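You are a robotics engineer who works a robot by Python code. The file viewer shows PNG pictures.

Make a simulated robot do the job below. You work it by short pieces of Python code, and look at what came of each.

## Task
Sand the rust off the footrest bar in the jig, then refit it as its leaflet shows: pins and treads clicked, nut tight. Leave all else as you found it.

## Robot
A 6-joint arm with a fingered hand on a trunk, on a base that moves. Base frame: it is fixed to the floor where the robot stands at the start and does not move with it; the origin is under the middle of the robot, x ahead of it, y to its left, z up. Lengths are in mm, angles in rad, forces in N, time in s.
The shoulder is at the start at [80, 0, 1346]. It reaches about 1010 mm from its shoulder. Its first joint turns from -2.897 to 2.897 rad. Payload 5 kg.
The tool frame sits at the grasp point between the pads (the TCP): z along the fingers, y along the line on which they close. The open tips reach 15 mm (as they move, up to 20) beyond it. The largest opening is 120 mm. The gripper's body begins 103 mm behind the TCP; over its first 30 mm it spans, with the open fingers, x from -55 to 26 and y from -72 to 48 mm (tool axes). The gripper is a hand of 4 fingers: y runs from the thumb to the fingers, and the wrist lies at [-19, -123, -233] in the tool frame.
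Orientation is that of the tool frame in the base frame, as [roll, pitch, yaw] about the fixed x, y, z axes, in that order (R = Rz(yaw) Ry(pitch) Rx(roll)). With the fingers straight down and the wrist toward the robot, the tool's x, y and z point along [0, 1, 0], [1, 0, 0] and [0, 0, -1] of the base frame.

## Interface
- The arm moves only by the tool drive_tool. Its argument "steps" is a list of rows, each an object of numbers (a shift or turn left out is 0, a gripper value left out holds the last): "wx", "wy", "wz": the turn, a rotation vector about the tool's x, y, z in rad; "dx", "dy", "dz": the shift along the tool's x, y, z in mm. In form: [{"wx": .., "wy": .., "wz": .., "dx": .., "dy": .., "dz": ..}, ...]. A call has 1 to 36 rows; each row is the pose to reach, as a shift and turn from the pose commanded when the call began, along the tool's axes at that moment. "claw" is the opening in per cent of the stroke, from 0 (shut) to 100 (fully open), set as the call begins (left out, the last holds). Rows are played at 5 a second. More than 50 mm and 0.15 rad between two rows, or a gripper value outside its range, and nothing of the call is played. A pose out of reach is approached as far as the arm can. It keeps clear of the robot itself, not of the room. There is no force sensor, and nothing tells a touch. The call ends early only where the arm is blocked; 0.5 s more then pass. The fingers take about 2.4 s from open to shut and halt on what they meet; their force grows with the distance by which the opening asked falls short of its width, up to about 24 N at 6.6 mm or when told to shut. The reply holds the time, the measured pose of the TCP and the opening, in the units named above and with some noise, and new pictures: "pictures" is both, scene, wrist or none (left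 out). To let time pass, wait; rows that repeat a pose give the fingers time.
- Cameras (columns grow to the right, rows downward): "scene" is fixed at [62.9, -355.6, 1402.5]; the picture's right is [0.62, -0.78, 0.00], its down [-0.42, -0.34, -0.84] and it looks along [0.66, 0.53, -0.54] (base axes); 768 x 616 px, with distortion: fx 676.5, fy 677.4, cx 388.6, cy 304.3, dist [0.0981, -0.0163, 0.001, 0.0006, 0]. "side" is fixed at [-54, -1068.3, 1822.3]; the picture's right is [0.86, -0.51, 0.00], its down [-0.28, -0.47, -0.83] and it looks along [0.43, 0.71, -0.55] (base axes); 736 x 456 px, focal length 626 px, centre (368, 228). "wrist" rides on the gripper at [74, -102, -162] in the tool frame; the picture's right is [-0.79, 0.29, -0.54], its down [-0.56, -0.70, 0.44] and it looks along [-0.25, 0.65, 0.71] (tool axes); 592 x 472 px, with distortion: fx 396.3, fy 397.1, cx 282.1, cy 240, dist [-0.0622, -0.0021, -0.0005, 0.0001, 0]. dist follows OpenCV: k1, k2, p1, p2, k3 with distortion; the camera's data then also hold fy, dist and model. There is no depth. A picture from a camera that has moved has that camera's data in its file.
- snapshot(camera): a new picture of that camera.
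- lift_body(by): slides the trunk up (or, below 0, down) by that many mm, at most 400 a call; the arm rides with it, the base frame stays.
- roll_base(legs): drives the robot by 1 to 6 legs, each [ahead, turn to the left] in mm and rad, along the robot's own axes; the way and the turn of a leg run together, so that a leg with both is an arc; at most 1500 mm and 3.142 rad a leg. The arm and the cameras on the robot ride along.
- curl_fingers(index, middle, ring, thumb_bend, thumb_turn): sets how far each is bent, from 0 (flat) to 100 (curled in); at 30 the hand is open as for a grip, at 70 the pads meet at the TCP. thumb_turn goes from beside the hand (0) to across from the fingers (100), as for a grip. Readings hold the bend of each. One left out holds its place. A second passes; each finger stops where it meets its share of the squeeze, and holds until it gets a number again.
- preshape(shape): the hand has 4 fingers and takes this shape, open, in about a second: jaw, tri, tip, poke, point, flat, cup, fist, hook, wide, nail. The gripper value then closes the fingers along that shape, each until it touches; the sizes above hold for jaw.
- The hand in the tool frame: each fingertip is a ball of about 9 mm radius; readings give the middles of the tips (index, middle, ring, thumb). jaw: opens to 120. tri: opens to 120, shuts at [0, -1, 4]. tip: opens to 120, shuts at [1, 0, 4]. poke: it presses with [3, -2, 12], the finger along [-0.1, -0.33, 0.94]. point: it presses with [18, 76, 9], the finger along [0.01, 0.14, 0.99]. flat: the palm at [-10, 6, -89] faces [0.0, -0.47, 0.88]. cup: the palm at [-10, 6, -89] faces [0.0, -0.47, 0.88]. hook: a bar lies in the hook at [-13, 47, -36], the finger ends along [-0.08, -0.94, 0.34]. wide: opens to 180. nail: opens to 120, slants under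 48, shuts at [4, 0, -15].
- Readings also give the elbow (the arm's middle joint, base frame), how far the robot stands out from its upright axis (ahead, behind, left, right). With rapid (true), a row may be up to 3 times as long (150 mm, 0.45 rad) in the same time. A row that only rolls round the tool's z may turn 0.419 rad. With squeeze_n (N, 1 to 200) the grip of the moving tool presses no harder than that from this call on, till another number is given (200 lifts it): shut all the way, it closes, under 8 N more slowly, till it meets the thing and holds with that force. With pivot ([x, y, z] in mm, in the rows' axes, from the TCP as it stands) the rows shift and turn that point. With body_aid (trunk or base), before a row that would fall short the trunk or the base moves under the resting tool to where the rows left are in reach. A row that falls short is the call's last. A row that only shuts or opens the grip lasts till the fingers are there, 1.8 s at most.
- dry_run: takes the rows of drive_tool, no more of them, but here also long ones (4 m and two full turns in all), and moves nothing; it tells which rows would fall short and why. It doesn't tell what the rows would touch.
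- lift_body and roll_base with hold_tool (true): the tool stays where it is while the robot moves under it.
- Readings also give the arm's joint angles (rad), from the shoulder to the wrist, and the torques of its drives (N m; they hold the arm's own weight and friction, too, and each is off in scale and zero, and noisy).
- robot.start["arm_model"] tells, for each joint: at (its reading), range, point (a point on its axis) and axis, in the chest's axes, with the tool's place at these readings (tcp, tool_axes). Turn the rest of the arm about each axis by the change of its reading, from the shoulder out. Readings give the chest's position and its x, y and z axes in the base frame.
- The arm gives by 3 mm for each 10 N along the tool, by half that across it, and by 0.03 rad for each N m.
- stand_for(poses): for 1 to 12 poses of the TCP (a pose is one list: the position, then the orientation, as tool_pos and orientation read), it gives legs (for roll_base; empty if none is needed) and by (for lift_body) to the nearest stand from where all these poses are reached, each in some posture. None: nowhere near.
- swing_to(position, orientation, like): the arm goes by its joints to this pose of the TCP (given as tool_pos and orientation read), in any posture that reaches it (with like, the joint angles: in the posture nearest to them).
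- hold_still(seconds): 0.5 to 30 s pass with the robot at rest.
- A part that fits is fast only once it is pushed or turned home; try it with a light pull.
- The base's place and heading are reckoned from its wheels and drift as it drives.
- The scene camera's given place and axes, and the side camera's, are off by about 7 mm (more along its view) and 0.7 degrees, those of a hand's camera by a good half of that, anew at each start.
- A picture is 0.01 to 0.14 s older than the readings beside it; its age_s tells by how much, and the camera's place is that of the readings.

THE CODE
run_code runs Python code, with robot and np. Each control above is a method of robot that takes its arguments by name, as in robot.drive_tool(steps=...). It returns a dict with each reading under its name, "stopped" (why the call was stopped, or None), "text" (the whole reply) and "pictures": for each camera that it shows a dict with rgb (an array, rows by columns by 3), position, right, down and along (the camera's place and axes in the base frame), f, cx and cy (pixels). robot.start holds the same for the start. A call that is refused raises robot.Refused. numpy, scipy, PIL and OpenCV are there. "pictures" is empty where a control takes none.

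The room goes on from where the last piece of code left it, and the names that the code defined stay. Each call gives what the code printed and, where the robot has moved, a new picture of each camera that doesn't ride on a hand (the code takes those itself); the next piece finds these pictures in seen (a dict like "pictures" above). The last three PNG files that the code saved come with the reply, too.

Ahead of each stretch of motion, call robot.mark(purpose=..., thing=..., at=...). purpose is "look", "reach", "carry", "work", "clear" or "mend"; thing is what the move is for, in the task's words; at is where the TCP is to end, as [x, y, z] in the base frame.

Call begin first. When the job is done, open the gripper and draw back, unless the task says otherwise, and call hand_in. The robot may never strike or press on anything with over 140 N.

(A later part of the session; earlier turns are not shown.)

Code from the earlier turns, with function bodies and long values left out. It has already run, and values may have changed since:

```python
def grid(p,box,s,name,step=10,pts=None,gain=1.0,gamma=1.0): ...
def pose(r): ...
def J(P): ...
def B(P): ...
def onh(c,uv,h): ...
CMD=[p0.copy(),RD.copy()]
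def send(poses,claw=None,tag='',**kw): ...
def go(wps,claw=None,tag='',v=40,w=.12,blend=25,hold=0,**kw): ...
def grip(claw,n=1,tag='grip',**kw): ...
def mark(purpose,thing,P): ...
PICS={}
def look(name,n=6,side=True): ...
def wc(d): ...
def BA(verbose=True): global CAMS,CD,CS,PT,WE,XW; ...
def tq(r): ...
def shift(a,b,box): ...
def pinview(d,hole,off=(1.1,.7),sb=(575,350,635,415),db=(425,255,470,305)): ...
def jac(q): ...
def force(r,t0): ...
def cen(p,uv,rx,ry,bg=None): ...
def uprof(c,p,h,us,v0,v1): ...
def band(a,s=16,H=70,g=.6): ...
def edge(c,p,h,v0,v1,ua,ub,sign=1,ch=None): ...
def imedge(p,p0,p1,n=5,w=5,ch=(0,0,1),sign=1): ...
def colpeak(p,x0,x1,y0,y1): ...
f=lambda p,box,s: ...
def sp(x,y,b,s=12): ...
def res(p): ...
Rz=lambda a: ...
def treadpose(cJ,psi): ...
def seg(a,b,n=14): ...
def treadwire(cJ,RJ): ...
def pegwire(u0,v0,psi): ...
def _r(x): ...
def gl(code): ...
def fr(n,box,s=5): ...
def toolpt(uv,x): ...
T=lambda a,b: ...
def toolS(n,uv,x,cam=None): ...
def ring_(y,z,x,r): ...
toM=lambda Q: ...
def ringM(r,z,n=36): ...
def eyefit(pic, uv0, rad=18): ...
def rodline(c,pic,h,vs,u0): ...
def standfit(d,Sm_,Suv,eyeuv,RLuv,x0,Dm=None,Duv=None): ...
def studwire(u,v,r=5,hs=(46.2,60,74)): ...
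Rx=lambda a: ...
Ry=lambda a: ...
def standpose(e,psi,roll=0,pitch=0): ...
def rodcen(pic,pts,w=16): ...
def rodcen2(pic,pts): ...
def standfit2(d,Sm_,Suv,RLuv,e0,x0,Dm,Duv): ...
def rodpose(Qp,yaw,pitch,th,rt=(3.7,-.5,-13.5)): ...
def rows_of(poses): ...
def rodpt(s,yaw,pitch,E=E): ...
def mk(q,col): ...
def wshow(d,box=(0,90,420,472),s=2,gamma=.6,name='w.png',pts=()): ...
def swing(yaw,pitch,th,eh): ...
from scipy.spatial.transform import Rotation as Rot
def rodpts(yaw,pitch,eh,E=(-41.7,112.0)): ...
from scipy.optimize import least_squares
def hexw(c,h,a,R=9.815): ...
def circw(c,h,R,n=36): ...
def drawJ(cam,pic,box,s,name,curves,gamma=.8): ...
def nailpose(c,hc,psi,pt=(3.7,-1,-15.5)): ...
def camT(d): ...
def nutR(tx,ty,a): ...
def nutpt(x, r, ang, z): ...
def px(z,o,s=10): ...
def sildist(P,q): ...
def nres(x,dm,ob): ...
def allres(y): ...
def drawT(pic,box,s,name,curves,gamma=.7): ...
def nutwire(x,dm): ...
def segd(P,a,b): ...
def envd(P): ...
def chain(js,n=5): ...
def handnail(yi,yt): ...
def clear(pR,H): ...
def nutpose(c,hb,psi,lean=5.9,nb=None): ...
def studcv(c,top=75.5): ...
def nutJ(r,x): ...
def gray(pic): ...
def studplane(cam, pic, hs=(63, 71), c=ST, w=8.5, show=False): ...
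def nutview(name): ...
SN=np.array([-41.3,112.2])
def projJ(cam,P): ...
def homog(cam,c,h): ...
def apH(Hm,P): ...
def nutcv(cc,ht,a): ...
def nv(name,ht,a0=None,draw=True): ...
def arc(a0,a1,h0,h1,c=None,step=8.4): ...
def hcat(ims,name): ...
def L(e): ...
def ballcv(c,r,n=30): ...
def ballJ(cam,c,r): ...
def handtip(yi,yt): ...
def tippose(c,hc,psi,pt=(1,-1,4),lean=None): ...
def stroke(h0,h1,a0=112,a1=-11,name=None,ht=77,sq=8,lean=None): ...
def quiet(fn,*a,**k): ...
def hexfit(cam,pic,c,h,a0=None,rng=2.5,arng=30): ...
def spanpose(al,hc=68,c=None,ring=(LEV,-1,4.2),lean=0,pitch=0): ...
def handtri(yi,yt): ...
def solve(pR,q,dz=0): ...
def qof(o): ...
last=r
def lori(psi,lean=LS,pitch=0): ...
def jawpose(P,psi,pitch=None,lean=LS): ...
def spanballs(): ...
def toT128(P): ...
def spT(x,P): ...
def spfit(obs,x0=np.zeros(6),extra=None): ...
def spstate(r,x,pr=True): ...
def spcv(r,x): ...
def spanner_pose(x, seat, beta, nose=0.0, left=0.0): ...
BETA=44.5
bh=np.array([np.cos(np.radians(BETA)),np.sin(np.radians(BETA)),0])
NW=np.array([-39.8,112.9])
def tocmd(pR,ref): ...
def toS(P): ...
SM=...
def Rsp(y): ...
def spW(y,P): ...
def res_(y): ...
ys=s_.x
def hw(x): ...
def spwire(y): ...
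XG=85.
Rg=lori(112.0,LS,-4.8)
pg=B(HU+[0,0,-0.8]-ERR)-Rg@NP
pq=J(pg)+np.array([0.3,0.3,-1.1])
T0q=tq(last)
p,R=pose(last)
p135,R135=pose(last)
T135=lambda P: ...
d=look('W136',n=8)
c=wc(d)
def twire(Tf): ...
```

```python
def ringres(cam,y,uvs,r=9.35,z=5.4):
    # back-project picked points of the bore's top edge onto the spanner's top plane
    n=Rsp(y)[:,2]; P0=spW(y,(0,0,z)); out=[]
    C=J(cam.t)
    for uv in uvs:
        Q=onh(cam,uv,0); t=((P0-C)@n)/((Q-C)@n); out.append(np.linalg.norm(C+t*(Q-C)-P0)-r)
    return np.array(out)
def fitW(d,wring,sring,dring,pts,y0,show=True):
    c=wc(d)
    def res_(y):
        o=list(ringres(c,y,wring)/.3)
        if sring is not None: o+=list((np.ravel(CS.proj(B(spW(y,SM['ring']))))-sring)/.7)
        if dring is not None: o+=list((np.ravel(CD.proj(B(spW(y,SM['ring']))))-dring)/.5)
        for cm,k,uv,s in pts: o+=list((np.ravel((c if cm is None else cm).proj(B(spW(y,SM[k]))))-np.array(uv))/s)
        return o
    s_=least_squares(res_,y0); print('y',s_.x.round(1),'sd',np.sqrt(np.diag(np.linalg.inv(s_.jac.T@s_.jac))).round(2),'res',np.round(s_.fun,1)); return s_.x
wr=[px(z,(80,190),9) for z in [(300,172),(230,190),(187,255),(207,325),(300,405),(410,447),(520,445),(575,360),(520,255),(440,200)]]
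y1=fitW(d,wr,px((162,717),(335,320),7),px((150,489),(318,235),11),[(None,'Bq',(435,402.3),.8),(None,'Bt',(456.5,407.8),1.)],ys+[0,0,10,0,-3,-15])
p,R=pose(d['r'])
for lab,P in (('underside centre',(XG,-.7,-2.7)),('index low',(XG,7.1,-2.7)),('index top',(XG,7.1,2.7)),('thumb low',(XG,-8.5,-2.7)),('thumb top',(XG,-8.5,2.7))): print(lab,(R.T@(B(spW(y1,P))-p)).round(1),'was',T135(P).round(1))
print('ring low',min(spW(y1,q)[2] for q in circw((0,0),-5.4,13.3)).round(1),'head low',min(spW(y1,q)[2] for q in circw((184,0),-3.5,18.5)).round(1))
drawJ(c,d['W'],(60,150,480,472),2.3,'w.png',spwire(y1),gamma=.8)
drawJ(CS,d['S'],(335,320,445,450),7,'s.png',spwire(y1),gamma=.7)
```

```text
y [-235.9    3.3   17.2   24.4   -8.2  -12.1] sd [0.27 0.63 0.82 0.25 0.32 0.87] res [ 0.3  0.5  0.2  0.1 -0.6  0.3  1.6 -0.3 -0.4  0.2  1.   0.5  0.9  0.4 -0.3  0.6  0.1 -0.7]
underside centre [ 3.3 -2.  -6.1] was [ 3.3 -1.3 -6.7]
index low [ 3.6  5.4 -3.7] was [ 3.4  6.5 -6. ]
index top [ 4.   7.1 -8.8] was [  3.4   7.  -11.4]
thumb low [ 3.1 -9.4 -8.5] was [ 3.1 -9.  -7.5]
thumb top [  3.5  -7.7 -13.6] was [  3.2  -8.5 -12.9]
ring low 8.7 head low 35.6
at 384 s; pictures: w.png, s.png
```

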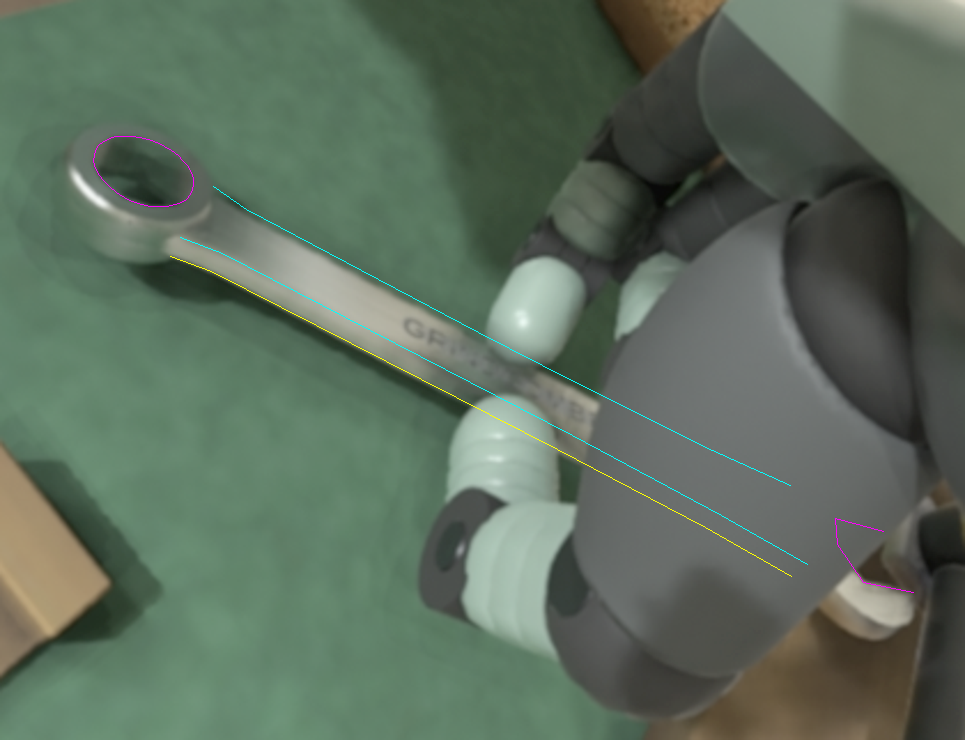

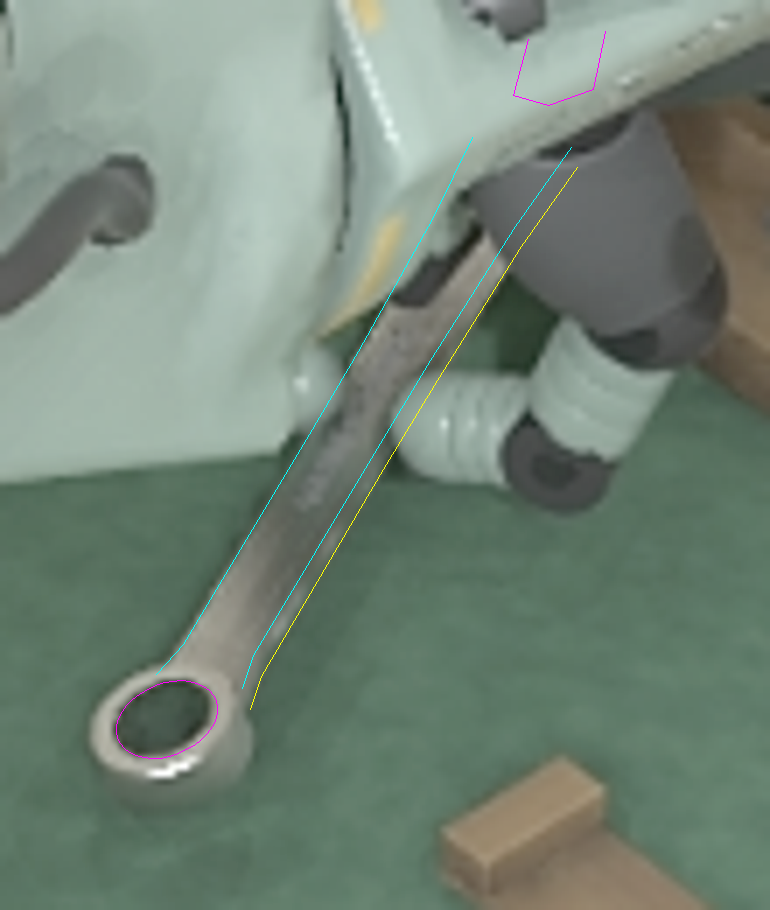

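```python
JRm=np.array([B(e)-B(np.zeros(3)) for e in np.eye(3)]).T
def M4(p,R): M=np.eye(4); M[:3,:3]=R; M[:3,3]=p; return M
def Msp(y): return M4(B(y[:3]),JRm@Rsp(y))
def inhand(r,y): return np.linalg.inv(M4(*pose(r)))@Msp(y)
def ysp(r,X):
    M=M4(*pose(r))@X; return np.r_[J(M[:3,3]),Rot.from_matrix(JRm.T@M[:3,:3]).as_euler('ZYX',degrees=True)]
def y_at(P,Q,yaw,pitch=0,roll=0):
    y=np.r_[0,0,0,yaw,pitch,roll].astype(float); y[:3]=np.array(Q,float)-Rsp(y)@np.array(P,float); return y
def handfor(y,X):
    M=Msp(y)@np.linalg.inv(X); return M[:3,3],M[:3,:3]
X1=inhand(d['r'],y1); ref=(pose(d['r']),(CMD[0].copy(),CMD[1].copy()))
GS=np.array([XG,-.7,0]); g1=spW(y1,GS); print('grip',g1.round(1),'seat',spW(y1,SM['seat']).round(1),'Bt',spW(y1,SM['Bt']).round(1))
YAW=BETA-13.9
test=[handfor(y_at(SM['seat'],np.array([*NW,67])-s*bh,YAW),X1) for s in (35,0)]+[handfor(y_at(SM['seat'],[*NW,67],YAW-a),X1) for a in (20,40,60,80,100)]
ps_=[tocmd(handfor(y_at(GS,g1+np.array([-4,-2,16])*k,y1[3],y1[4]*(1-k),y1[5]*(1-k)),X1),ref) for k in (.15,.4,.7,.92,1)]
print(robot.dry_run(steps=rows_of(ps_+test))['text'].split('\n')[0])
q=np.array(last['joint angles'])
for dz in (0,-60,-100):
    q=np.array(last['joint angles']); print('trunk',dz)
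    for t_ in [ps_[-1]]+test:
        o=solve(t_,q,dz); q=qof(o); print('   ',q.round(2),round(o[1],1))
```

```text
grip [-159.    37.4   29.6] seat [-69.3  79.1  43.7] Bt [-53.9  81.9  50.3]
would fall short: row 6, 7, 8 (row 6: the arm is stretched; short by 12.0 mm and 0.052 rad; another posture of the arm reaches the last pose; with body_aid the robot looks for a place from which the rows are in reach)
trunk 0
    [ 0.14  0.77  0.    0.42  0.85 -1.67 -2.03] 0.0
    [ 0.12  0.91  0.    0.21  0.8  -1.66 -2.14] 5.5
    [ 0.09  0.93  0.    0.21  0.82 -1.59 -2.12] 19.1
    [ 0.08  0.96  0.    0.03  0.99 -1.4  -2.01] 14.5
    [ 0.05  0.92  0.    0.03  1.14 -1.23 -1.86] 47.5
    [ 0.    0.9   0.    0.03  1.28 -1.01 -1.72] 76.2
    [-0.08  0.89  0.    0.03  1.37 -0.71 -1.54] 98.1
    [-0.38  0.96  0.    0.03 -0.62 -0.33  0.79] 101.4
trunk -60
    [ 0.14  0.65  0.    0.84  0.89 -1.86 -1.8 ] 0.0
    [ 0.12  0.76  0.    0.69  0.86 -1.9  -1.89] 0.0
    [ 0.09  1.    0.    0.21  0.83 -1.71 -2.05] 1.3
    [ 0.08  1.03  0.    0.03  0.98 -1.51 -1.94] 33.8
    [ 0.06  1.    0.    0.03  1.1  -1.35 -1.77] 68.2
    [ 0.01  0.99  0.    0.03  1.19 -1.14 -1.59] 98.3
    [-0.07  1.    0.    0.03  1.13 -0.86 -1.28] 122.1
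    [-0.38  1.1   0.    0.03 -0.31 -0.62  0.45] 125.7
trunk -100
    [ 0.14  0.63  0.    0.99  0.93 -1.94 -1.69] 0.0
    [ 0.12  0.73  0.    0.86  0.91 -2.   -1.77] 0.0
    [ 0.09  0.86  0.    0.61  0.88 -1.89 -1.84] 0.0
    [ 0.08  0.59  0.    1.13  0.97 -1.75 -1.43] 0.0
    [ 0.02  0.41  0.    1.42  0.91 -1.49 -1.1 ] 0.0
    [-0.08  0.3   0.    1.59  0.7  -1.22 -0.75] 0.0
    [-0.22  0.27  0.    1.64  0.33 -1.   -0.29] 0.0
    [-0.36  0.32  0.    1.57 -0.15 -0.93  0.26] 0.0
at 384 s; pictures: scene, side
```

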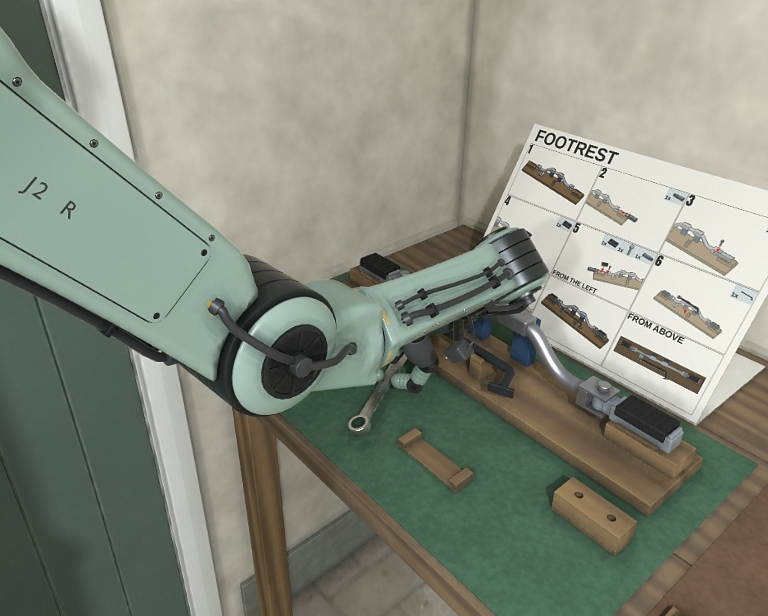

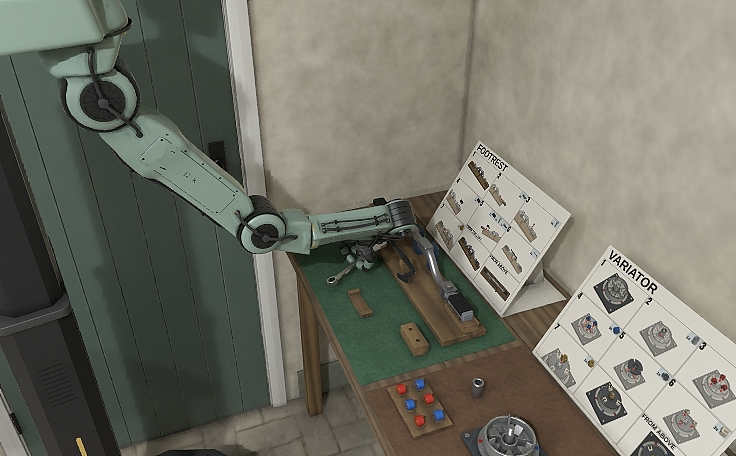

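```python
BETA=-15.5; bh=np.array([np.cos(np.radians(BETA)),np.sin(np.radians(BETA)),0]); YAW=BETA-13.9
s1=spW(y1,SM['seat']); s2=np.array([-78,86,56.])
ks=(.08,.22,.4,.58,.76,.92,1)
ysq=[y_at(SM['seat'],s1+(s2-s1)*np.array([k**.7,k,k]),y1[3]+(8-y1[3])*k,y1[4]*(1-k),y1[5]*(1-k)) for k in ks]
ps_=[tocmd(handfor(y,X1),ref) for y in ysq]
def spclear(y):
    P=np.array([spW(y,q) for q in list(circw((184,0),-3.5,18.7,24))+list(circw((184,0),3.5,18.7,24))+list(circw((0,0),-5.4,13.6,12))+[(x,s*8,-2.7) for x in range(20,170,15) for s in (-1,1)]])
    D=envd(P); k=min(D,key=lambda k:D[k].min()); return (round(float(D[k].min()),1),k,round(float(P[:,2].min()),1))
print([spclear(y) for y in ysq]); print([clear(p_,handnail(13,-18))[0] for p_ in ps_], [round(min(J(p_[0]+p_[1]@h[0])[2]-h[1] for h in handnail(13,-18)),1) for p_ in ps_])
test=[handfor(y_at(SM['seat'],np.array([*NW,67])-s*bh,YAW),X1) for s in (35,0)]+[handfor(y_at(SM['seat'],[*NW,67],YAW-a),X1) for a in (20,35,50)]
t_=robot.dry_run(steps=rows_of(ps_+test))['text'].split('\n')[0]; print(t_)
assert t_.startswith('every')
mark('carry','spanner',J(test[1][0]))
r=send(ps_,None,'level')
print(last['gripper_width'],last['fingertips'])
d=look('W137',n=8); c=wc(d)
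y2=ysp(d['r'],X1); print(y2.round(1))
drawJ(c,d['W'],(60,150,480,472),2.3,'w.png',spwire(y2),gamma=.8)
drawJ(CS,d['S'],(300,290,450,420),6,'s.png',spwire(y2),gamma=.7)
```

```text
[(3.0, 'plate', 11.9), (3.3, 'plate', 17.8), (3.9, 'plate', 25.3), (4.8, 'plate', 32.9), (5.9, 'plate', 40.5), (7.2, 'plate', 47.2), (8.0, 'plate', 50.6)]
[62.9, 68.0, 73.2, 76.9, 79.0, 80.5, 81.2] [np.float64(27.6), np.float64(30.2), np.float64(33.4), np.float64(36.6), np.float64(39.8), np.float64(42.7), np.float64(44.1)]
every row is in reach
level t 385.5 J [-174.2    73.36   48.01] psi 94.6 err [-1.25 -1.06 -0.68] rot(mrad) [-2.6  5.4  4.7] w 8.9 stop None
8.9 [[5.2, 12.7, -14.9], [-12.6, -4.1, -62.6], [-32.3, -7.0, -73.1], [3.0, -17.7, -17.9]]
[-261.    58.5   56.2    7.8    0.1   -0.1]
at 385 s; pictures: scene, side, w.png, s.png
```

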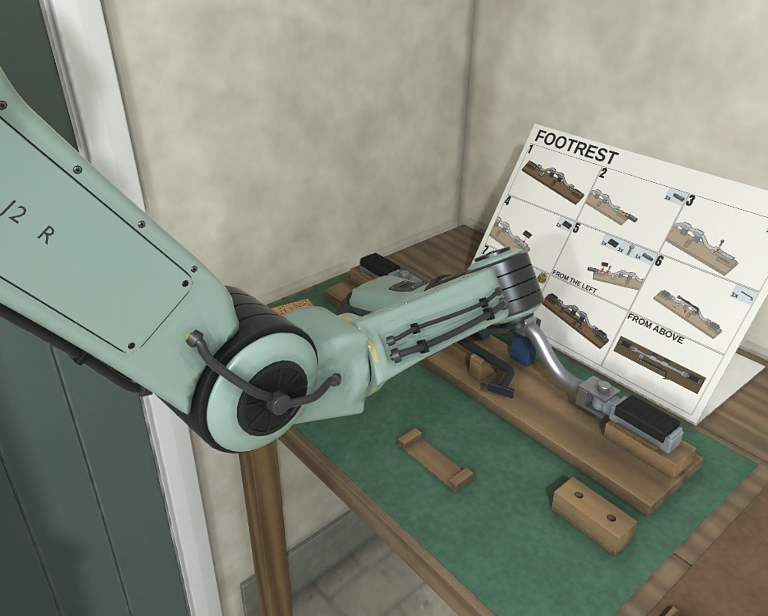

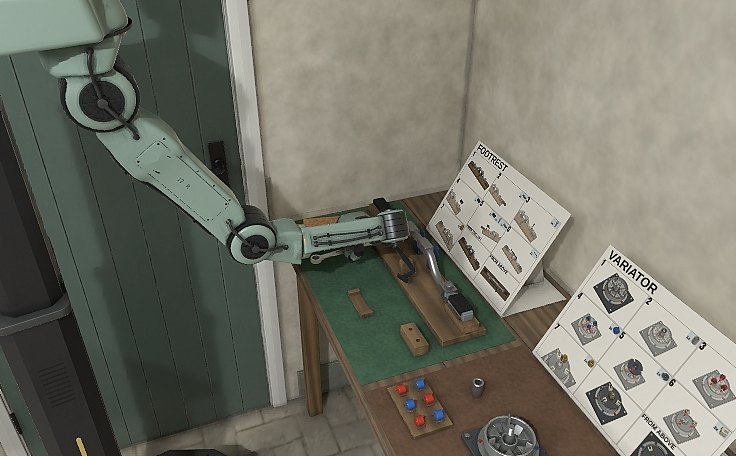

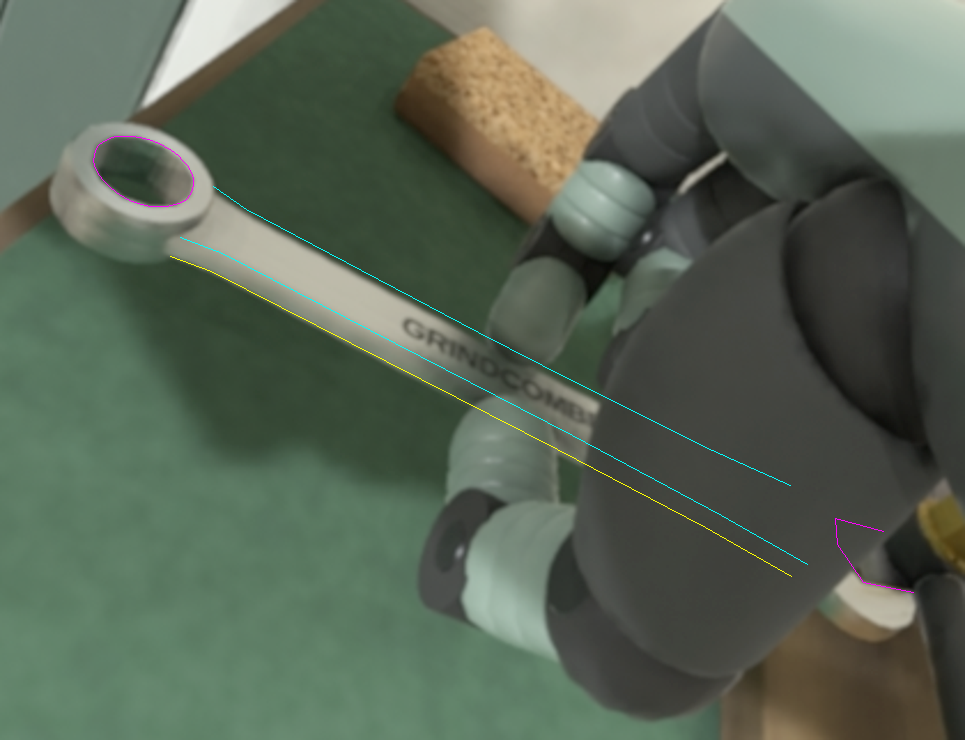

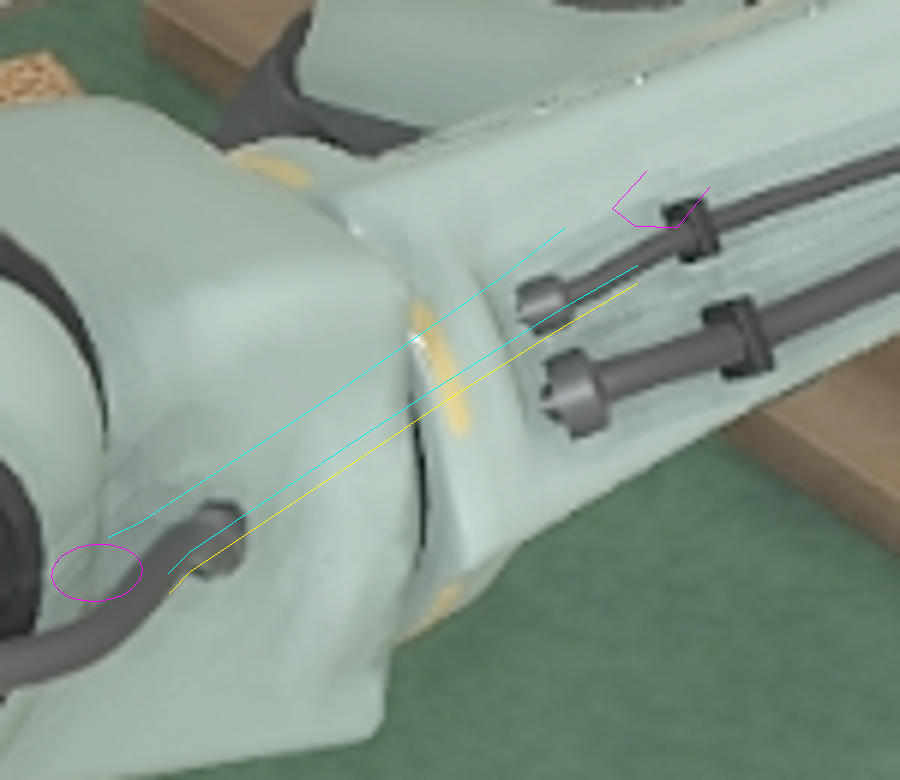

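```python
ref=(pose(d['r']),(CMD[0].copy(),CMD[1].copy()))
NW=np.array([-40.7,112.4])
s1=spW(y2,SM['seat']); s3=np.array([*NW,67.5])-27*bh; sm=np.array([-82,116,70.])
ks=(.06,.18,.32,.46,.6,.73,.85,.95,1)
ysq=[y_at(SM['seat'],(1-k)**2*s1+2*k*(1-k)*sm+k*k*s3,y2[3]+(YAW-y2[3])*min(1,k*1.08)) for k in ks]
print([spclear(y) for y in ysq], [round(np.linalg.norm(spW(y,SM['Bt'])[:2]-NW),1) for y in ysq])
ps_=[tocmd(handfor(y,X1),ref) for y in ysq]
r=send(ps_,None,'to nut')
print(last['gripper_width'],last['fingertips'])
d=look('W138',n=10); c=wc(d)
y3=ysp(d['r'],X1); print(y3.round(1), spW(y3,SM['seat']).round(1))
def headwire(y): return [([spW(y,SM[k]) for k in ('At','A','apex','Bq','Bt')],'magenta'),([spW(y,np.array(SM[k])-[0,0,7]) for k in ('At','A','apex','Bq','Bt')],'blue')]
drawJ(c,d['W'],(395,350,505,455),8,'w.png',headwire(y3)+nutcv(NW,71.5,14.5)[:1],gamma=.8)
drawJ(CS,d['S'],(365,275,440,335),12,'s.png',headwire(y3)+nutcv(SN,71.5,14.5)[:1],gamma=.7)
drawJ(CD,d['D'],(330,195,400,250),13,'d.png',headwire(y3)+nutcv(SN,71.5,14.5)[:1],gamma=.7)
print(shift(PICS['W137']['W'],d['W'],(95,200,150,250)))
```

```text
[(9.0, 'plate', 52.2), (11.3, 'plate', 55.1), (13.9, 'plate', 57.9), (14.8, 'rod', 60.0), (15.2, 'rod', 61.5), (15.0, 'rod', 62.2), (14.1, 'rod', 62.5), (12.9, 'rod', 62.3), (12.1, 'rod', 62.1)] [np.float64(35.1), np.float64(31.5), np.float64(28.1), np.float64(25.4), np.float64(23.1), np.float64(21.0), np.float64(18.9), np.float64(16.8), np.float64(15.2)]
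to nut t 387.9 J [-149.9   171.8    60.71] psi 57.5 err [-1.3   1.17  0.63] rot(mrad) [-1.2  0.7  3.3] w 8.5 stop None
8.5 [[5.0, 12.8, -14.3], [-12.6, -4.1, -62.6], [-33.0, -6.8, -72.2], [4.3, -16.8, -17.0]]
[-228.1  212.5   68.4  -29.4   -0.3   -0.1] [-66.8 121.9  69.3]
(array([ 2.5 , -4.25]), 0.6159645318984985)
at 388 s; pictures: scene, side, w.png, s.png, d.png
```

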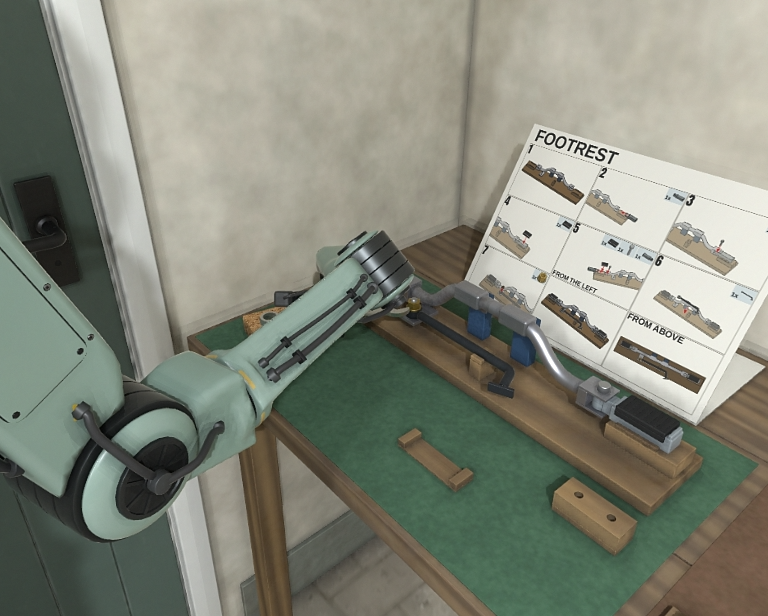

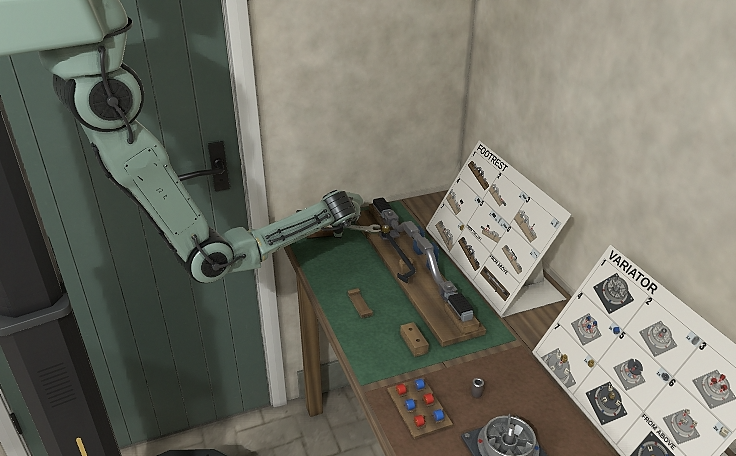

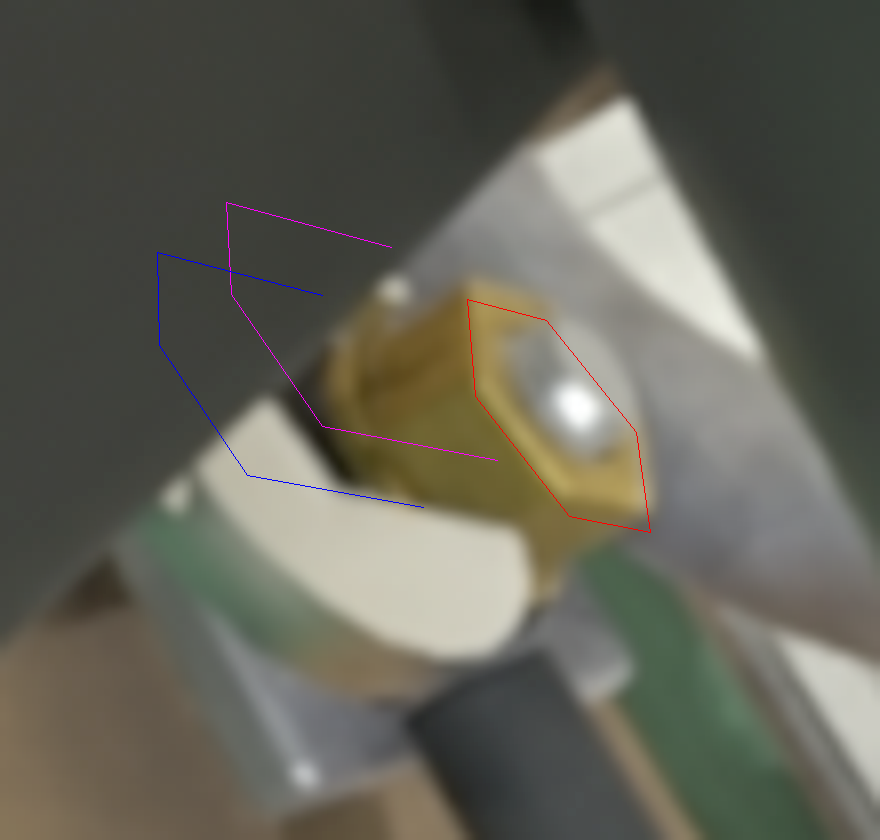

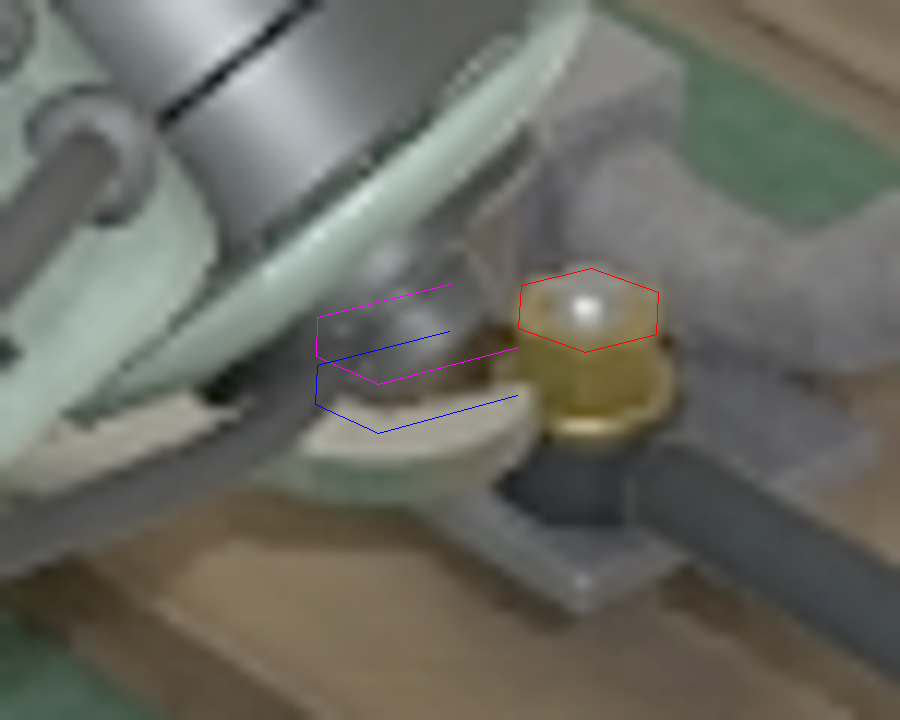

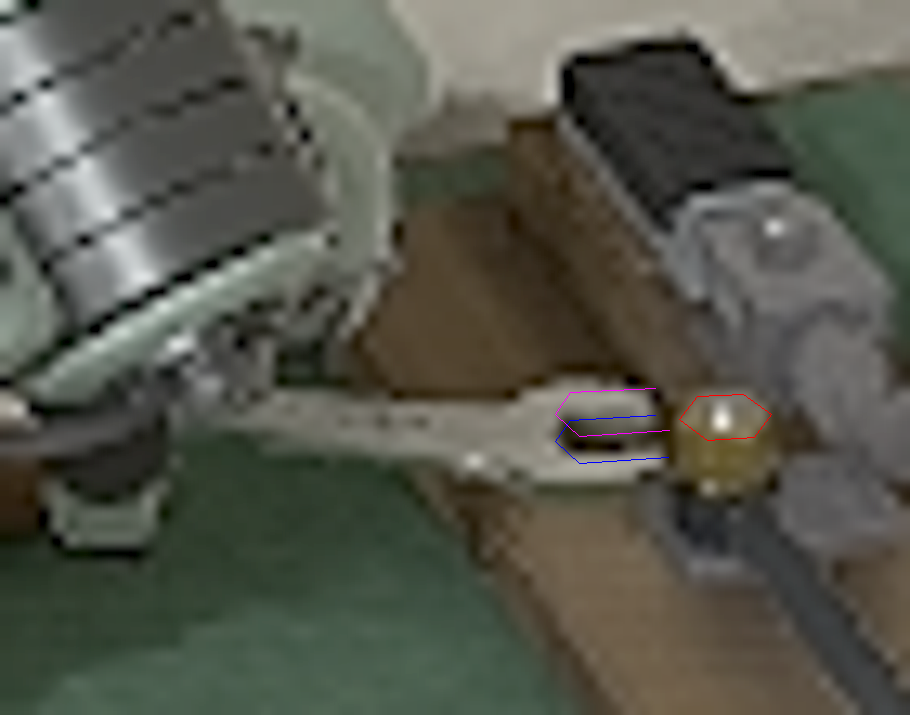

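```python
grid(d['W'],(80,185,180,275),9,'w.png',step=10,gamma=.8)
drawJ(c,d['W'],(60,150,480,472),2.3,'s.png',spwire(y3),gamma=.8)
grid(d['D'],(362,216,394,240),28,'d.png',step=2,gamma=.8)
```

```text
at 388 s; pictures: w.png, s.png, d.png
```

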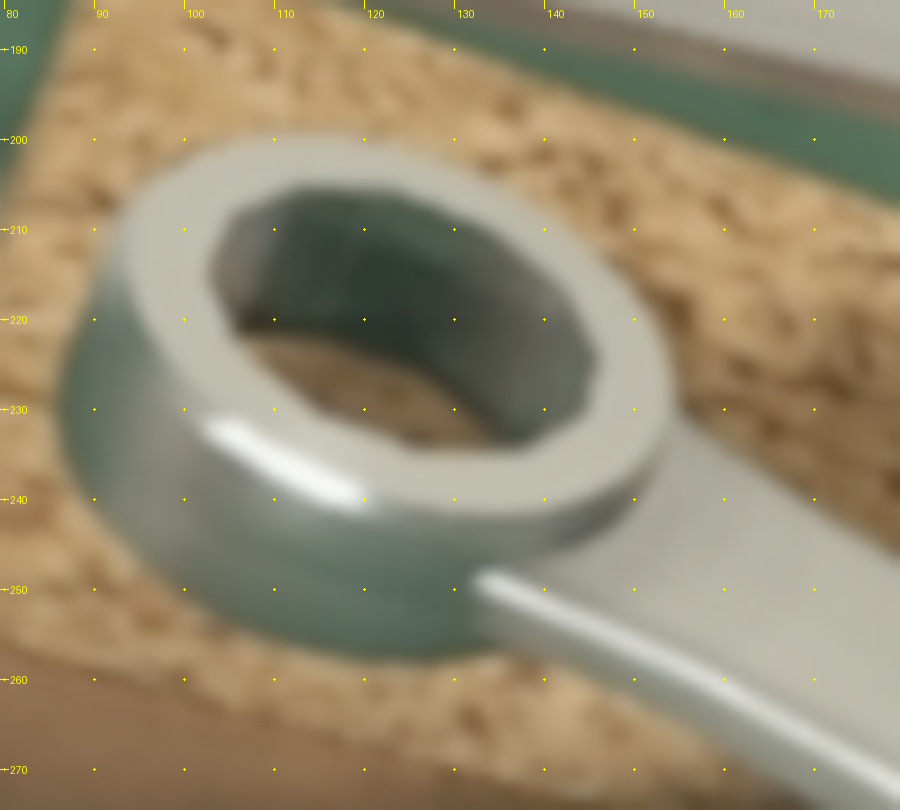

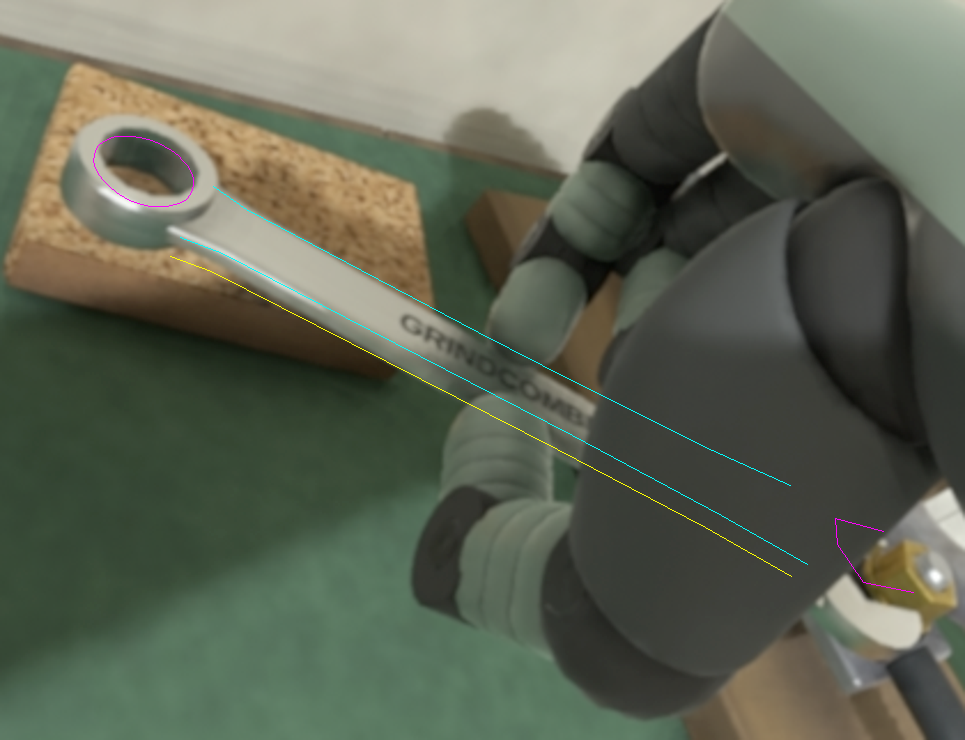

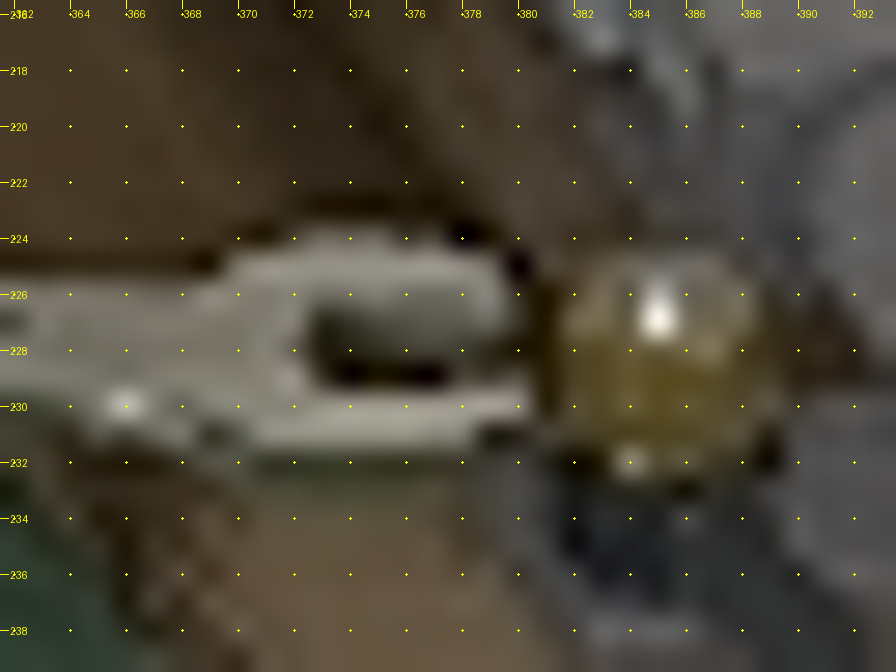

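```python
NS=np.array([-41.2,112.4]); NT=71.5
def fitJoint(d,wring,wpts,opts,nutw,y0,X0,na=14.5,free_na=True,gs=.6):
    c=wc(d); p,R=pose(d['r']); g0=X0[:3,:3]@GS+X0[:3,3]
    def res_(z):
        y=z[:6]; e=z[6:9]; a=z[9]; yw=y.copy(); yw[:3]-=e   # e: true minus measured hand place
        o=list(ringres(c,yw,wring)/.25) if wring is not None else []
        for k,uv,s in wpts: o+=list((np.ravel(c.proj(B(spW(yw,SM[k]))))-np.array(uv))/s)
        for cm,k,uv,s in opts: o+=list((np.ravel(cm.proj(B(spW(y,SM[k]))))-np.array(uv))/s)
        H=projJ(c,hexw(NS,NT,a+30,9.85)[:6]-e)
        for uv in nutw: o+=list((H[np.argmin(np.linalg.norm(H-uv,axis=1))]-uv)/.8)
        o+=list(e/1.0); o+=[(a-na)/(8 if free_na else 1)]
        o+=list((R.T@(B(spW(yw,GS))-p)-g0)/np.array([1.0,gs,gs]))
        return o
    s_=least_squares(res_,np.r_[y0,0,0,0,na]); z=s_.x
    print('y',z[:6].round(1),'e',z[6:9].round(1),'nut angle',z[9].round(1),'sd',np.sqrt(np.diag(np.linalg.inv(s_.jac.T@s_.jac))).round(2)); print('res',np.round(s_.fun,1))
    y=z[:6]; st=spW(y,SM['seat']); be=y[3]+13.9; f_=np.array([np.cos(np.radians(be)),np.sin(np.radians(be))])
    print('seat',st.round(1),'along',round((st[:2]-NS)@f_,1),'left',round((st[:2]-NS)@[-f_[1],f_[0]],1),'beta',round(be,1))
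    yw=y.copy(); yw[:3]-=z[6:9]
    return y,yw,z[6:9],z[9]
wr=[px(z,(80,185),9) for z in [(300,187),(232,212),(209,268),(238,338),(315,410),(415,448),(520,450),(585,415),(600,355),(565,295),(490,232),(400,192)]]
W8=lambda z:px(z,(395,350),8); S12=lambda z:px(z,(365,275),12)
y3,y3w,e3,a3=fitJoint(d,wr,[('Bq',W8((340,485)),.7),('Bt',W8((522,528)),.8),('At',W8((408,297)),1.5)],[(CS,'Bq',S12((385,410)),.7),(CS,'Bt',S12((532,386)),.6),(CD,'Bq',(373.6,229.4),.5),(CD,'Bt',(380.3,229.4),.5),(CD,'A',(373,226.3),.6)],[W8(z) for z in [(470,278),(482,380),(572,500),(655,515),(547,300)]],y3,X1)
drawJ(c,d['W'],(395,350,505,455),8,'w.png',headwire(y3w)+nutcv(NS-e3[:2],NT-e3[2],a3)[:1],gamma=.8)
drawJ(CS,d['S'],(365,275,440,335),12,'s.png',headwire(y3)+nutcv(NS,NT,a3),gamma=.7)
```

```text
y [-227.2  214.1   67.5  -31.8   -0.3   -0.4] e [-0.3 -0.9 -1.1] nut angle 15.4 sd [0.71 0.77 0.76 0.3  0.26 0.65 0.58 0.22 0.35 1.55]
res [ 0.3  1.3  0.7 -0.3  0.3 -0.1  0.1  0.9  1.2 -0.4 -0.7  0.4 -0.6 -0.3 -0.4 -0.1  0.6  0.9 -0.   0.6 -0.6 -0.8 -0.  -0.   0.5 -0.6  0.3 -0.4 -0.1  0.7 -0.3
 -0.1  0.3 -0.2 -0.2 -0.3  0.2  0.2 -0.3 -0.9 -1.1  0.1  0.3 -1.1 -0.9]
seat [-69.9 116.8  68.6] along -28.6 left -4.7 beta -17.9
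at 388 s; pictures: w.png, s.png
```

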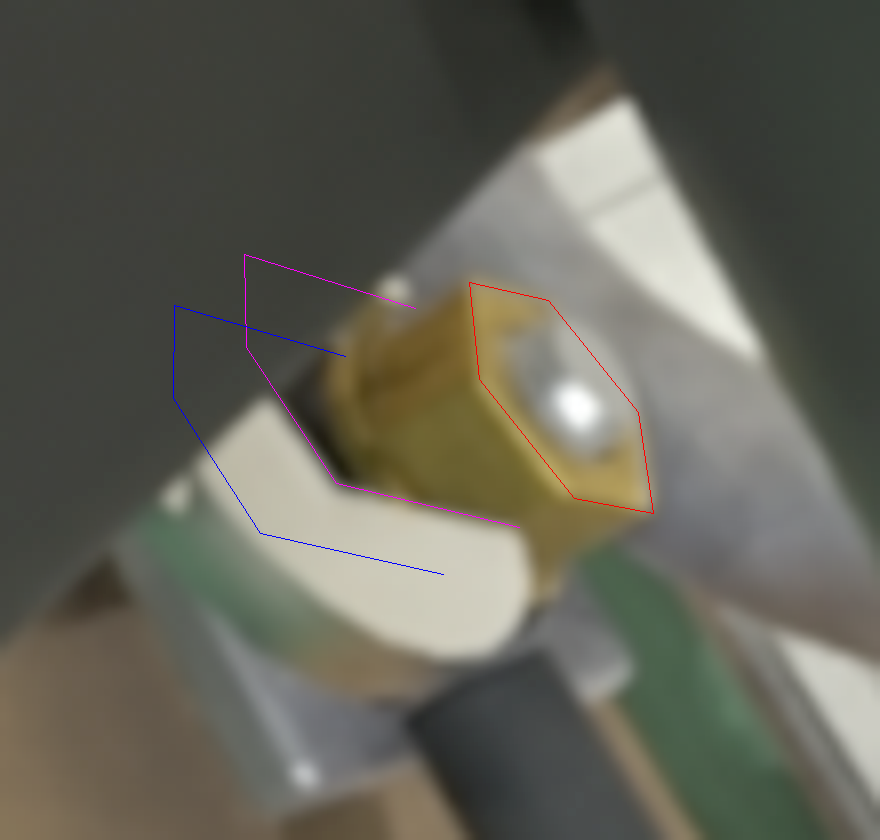

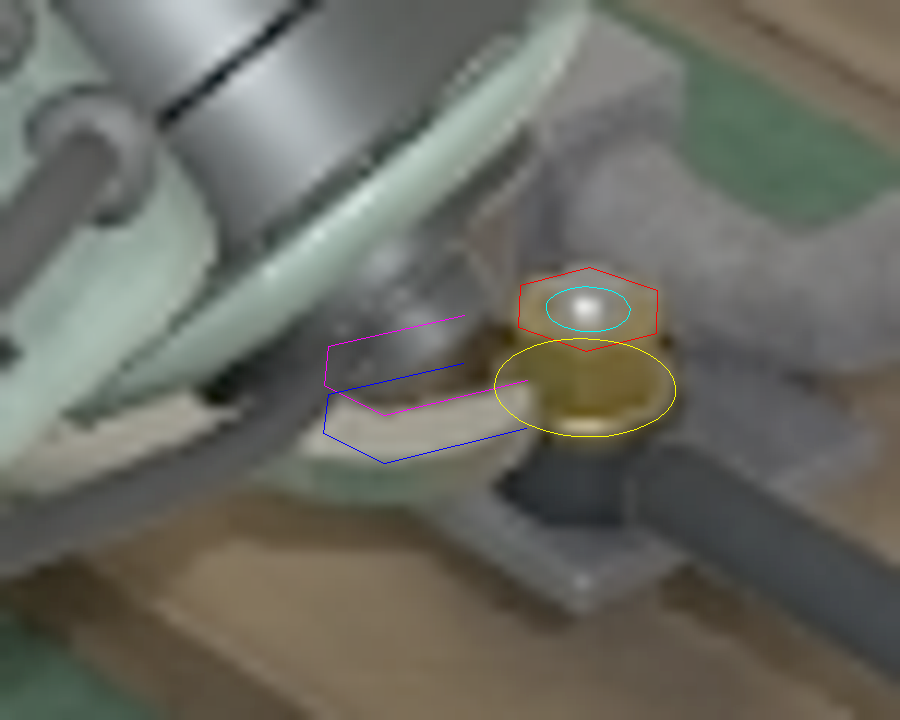

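```python
X3=inhand(d['r'],y3w); BETA=-15.0; bh=np.array([np.cos(np.radians(BETA)),np.sin(np.radians(BETA)),0]); YAW=BETA-13.9
def movesp(ycur,ylist,tag,**kw):
    # shift the commanded hand by the same rigid motion that takes the spanner from ycur to each y
    Mc=M4(CMD[0],CMD[1]); ps=[]
    for y in ylist:
        M=Msp(y)@np.linalg.inv(Msp(ycur))@Mc; ps.append((M[:3,3],M[:3,:3]))
    return send(ps,None,tag,**kw)
s0=spW(y3,SM['seat']); s1=np.array([*NS,67.4])-21.5*bh
ysq=[y_at(SM['seat'],s0+(s1-s0)*k,y3[3]+(YAW-y3[3])*k,y3[4]*(1-k),y3[5]*(1-k)) for k in (.25,.6,.87,1)]
r=movesp(y3,ysq,'line up'); y4=ysq[-1]
T0q=tq(last)
print(last['gripper_width'],last['fingertips'])
d=look('W139',n=10); c=wc(d)
y4w=ysp(d['r'],X3); print(spW(y4w,SM['seat']).round(1),spW(y4,SM['seat']).round(1))
drawJ(c,d['W'],(395,350,505,455),8,'w.png',headwire(y4w)+nutcv(NS-(spW(y4,SM['seat'])-spW(y4w,SM['seat']))[:2],NT-(spW(y4,SM['seat'])-spW(y4w,SM['seat']))[2],15)[:1],gamma=.8)
drawJ(CS,d['S'],(380,280,440,330),15,'s.png',headwire(y4),gamma=.7)
drawJ(CD,d['D'],(362,216,394,240),28,'d.png',headwire(y4)[:1],gamma=.8)
print(shift(PICS['W138']['W'],d['W'],(98,198,150,245)))
```

```text
line up t 388.9 J [-144.37  167.26   58.71] psi 60.5 err [-0.98 -0.56 -0.74] rot(mrad) [-3.8  4.2 -0.2] w 8.5 stop None
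8.5 [[5.0, 12.8, -14.3], [-12.6, -4.1, -62.6], [-33.0, -6.8, -72.2], [4.3, -16.8, -17.0]]
[-61.1 117.5  66.9] [-62.  118.   67.4]
(array([ 0.38, -0.75]), 0.9466695785522461)
at 389 s; pictures: scene, side, w.png, s.png, d.png
```

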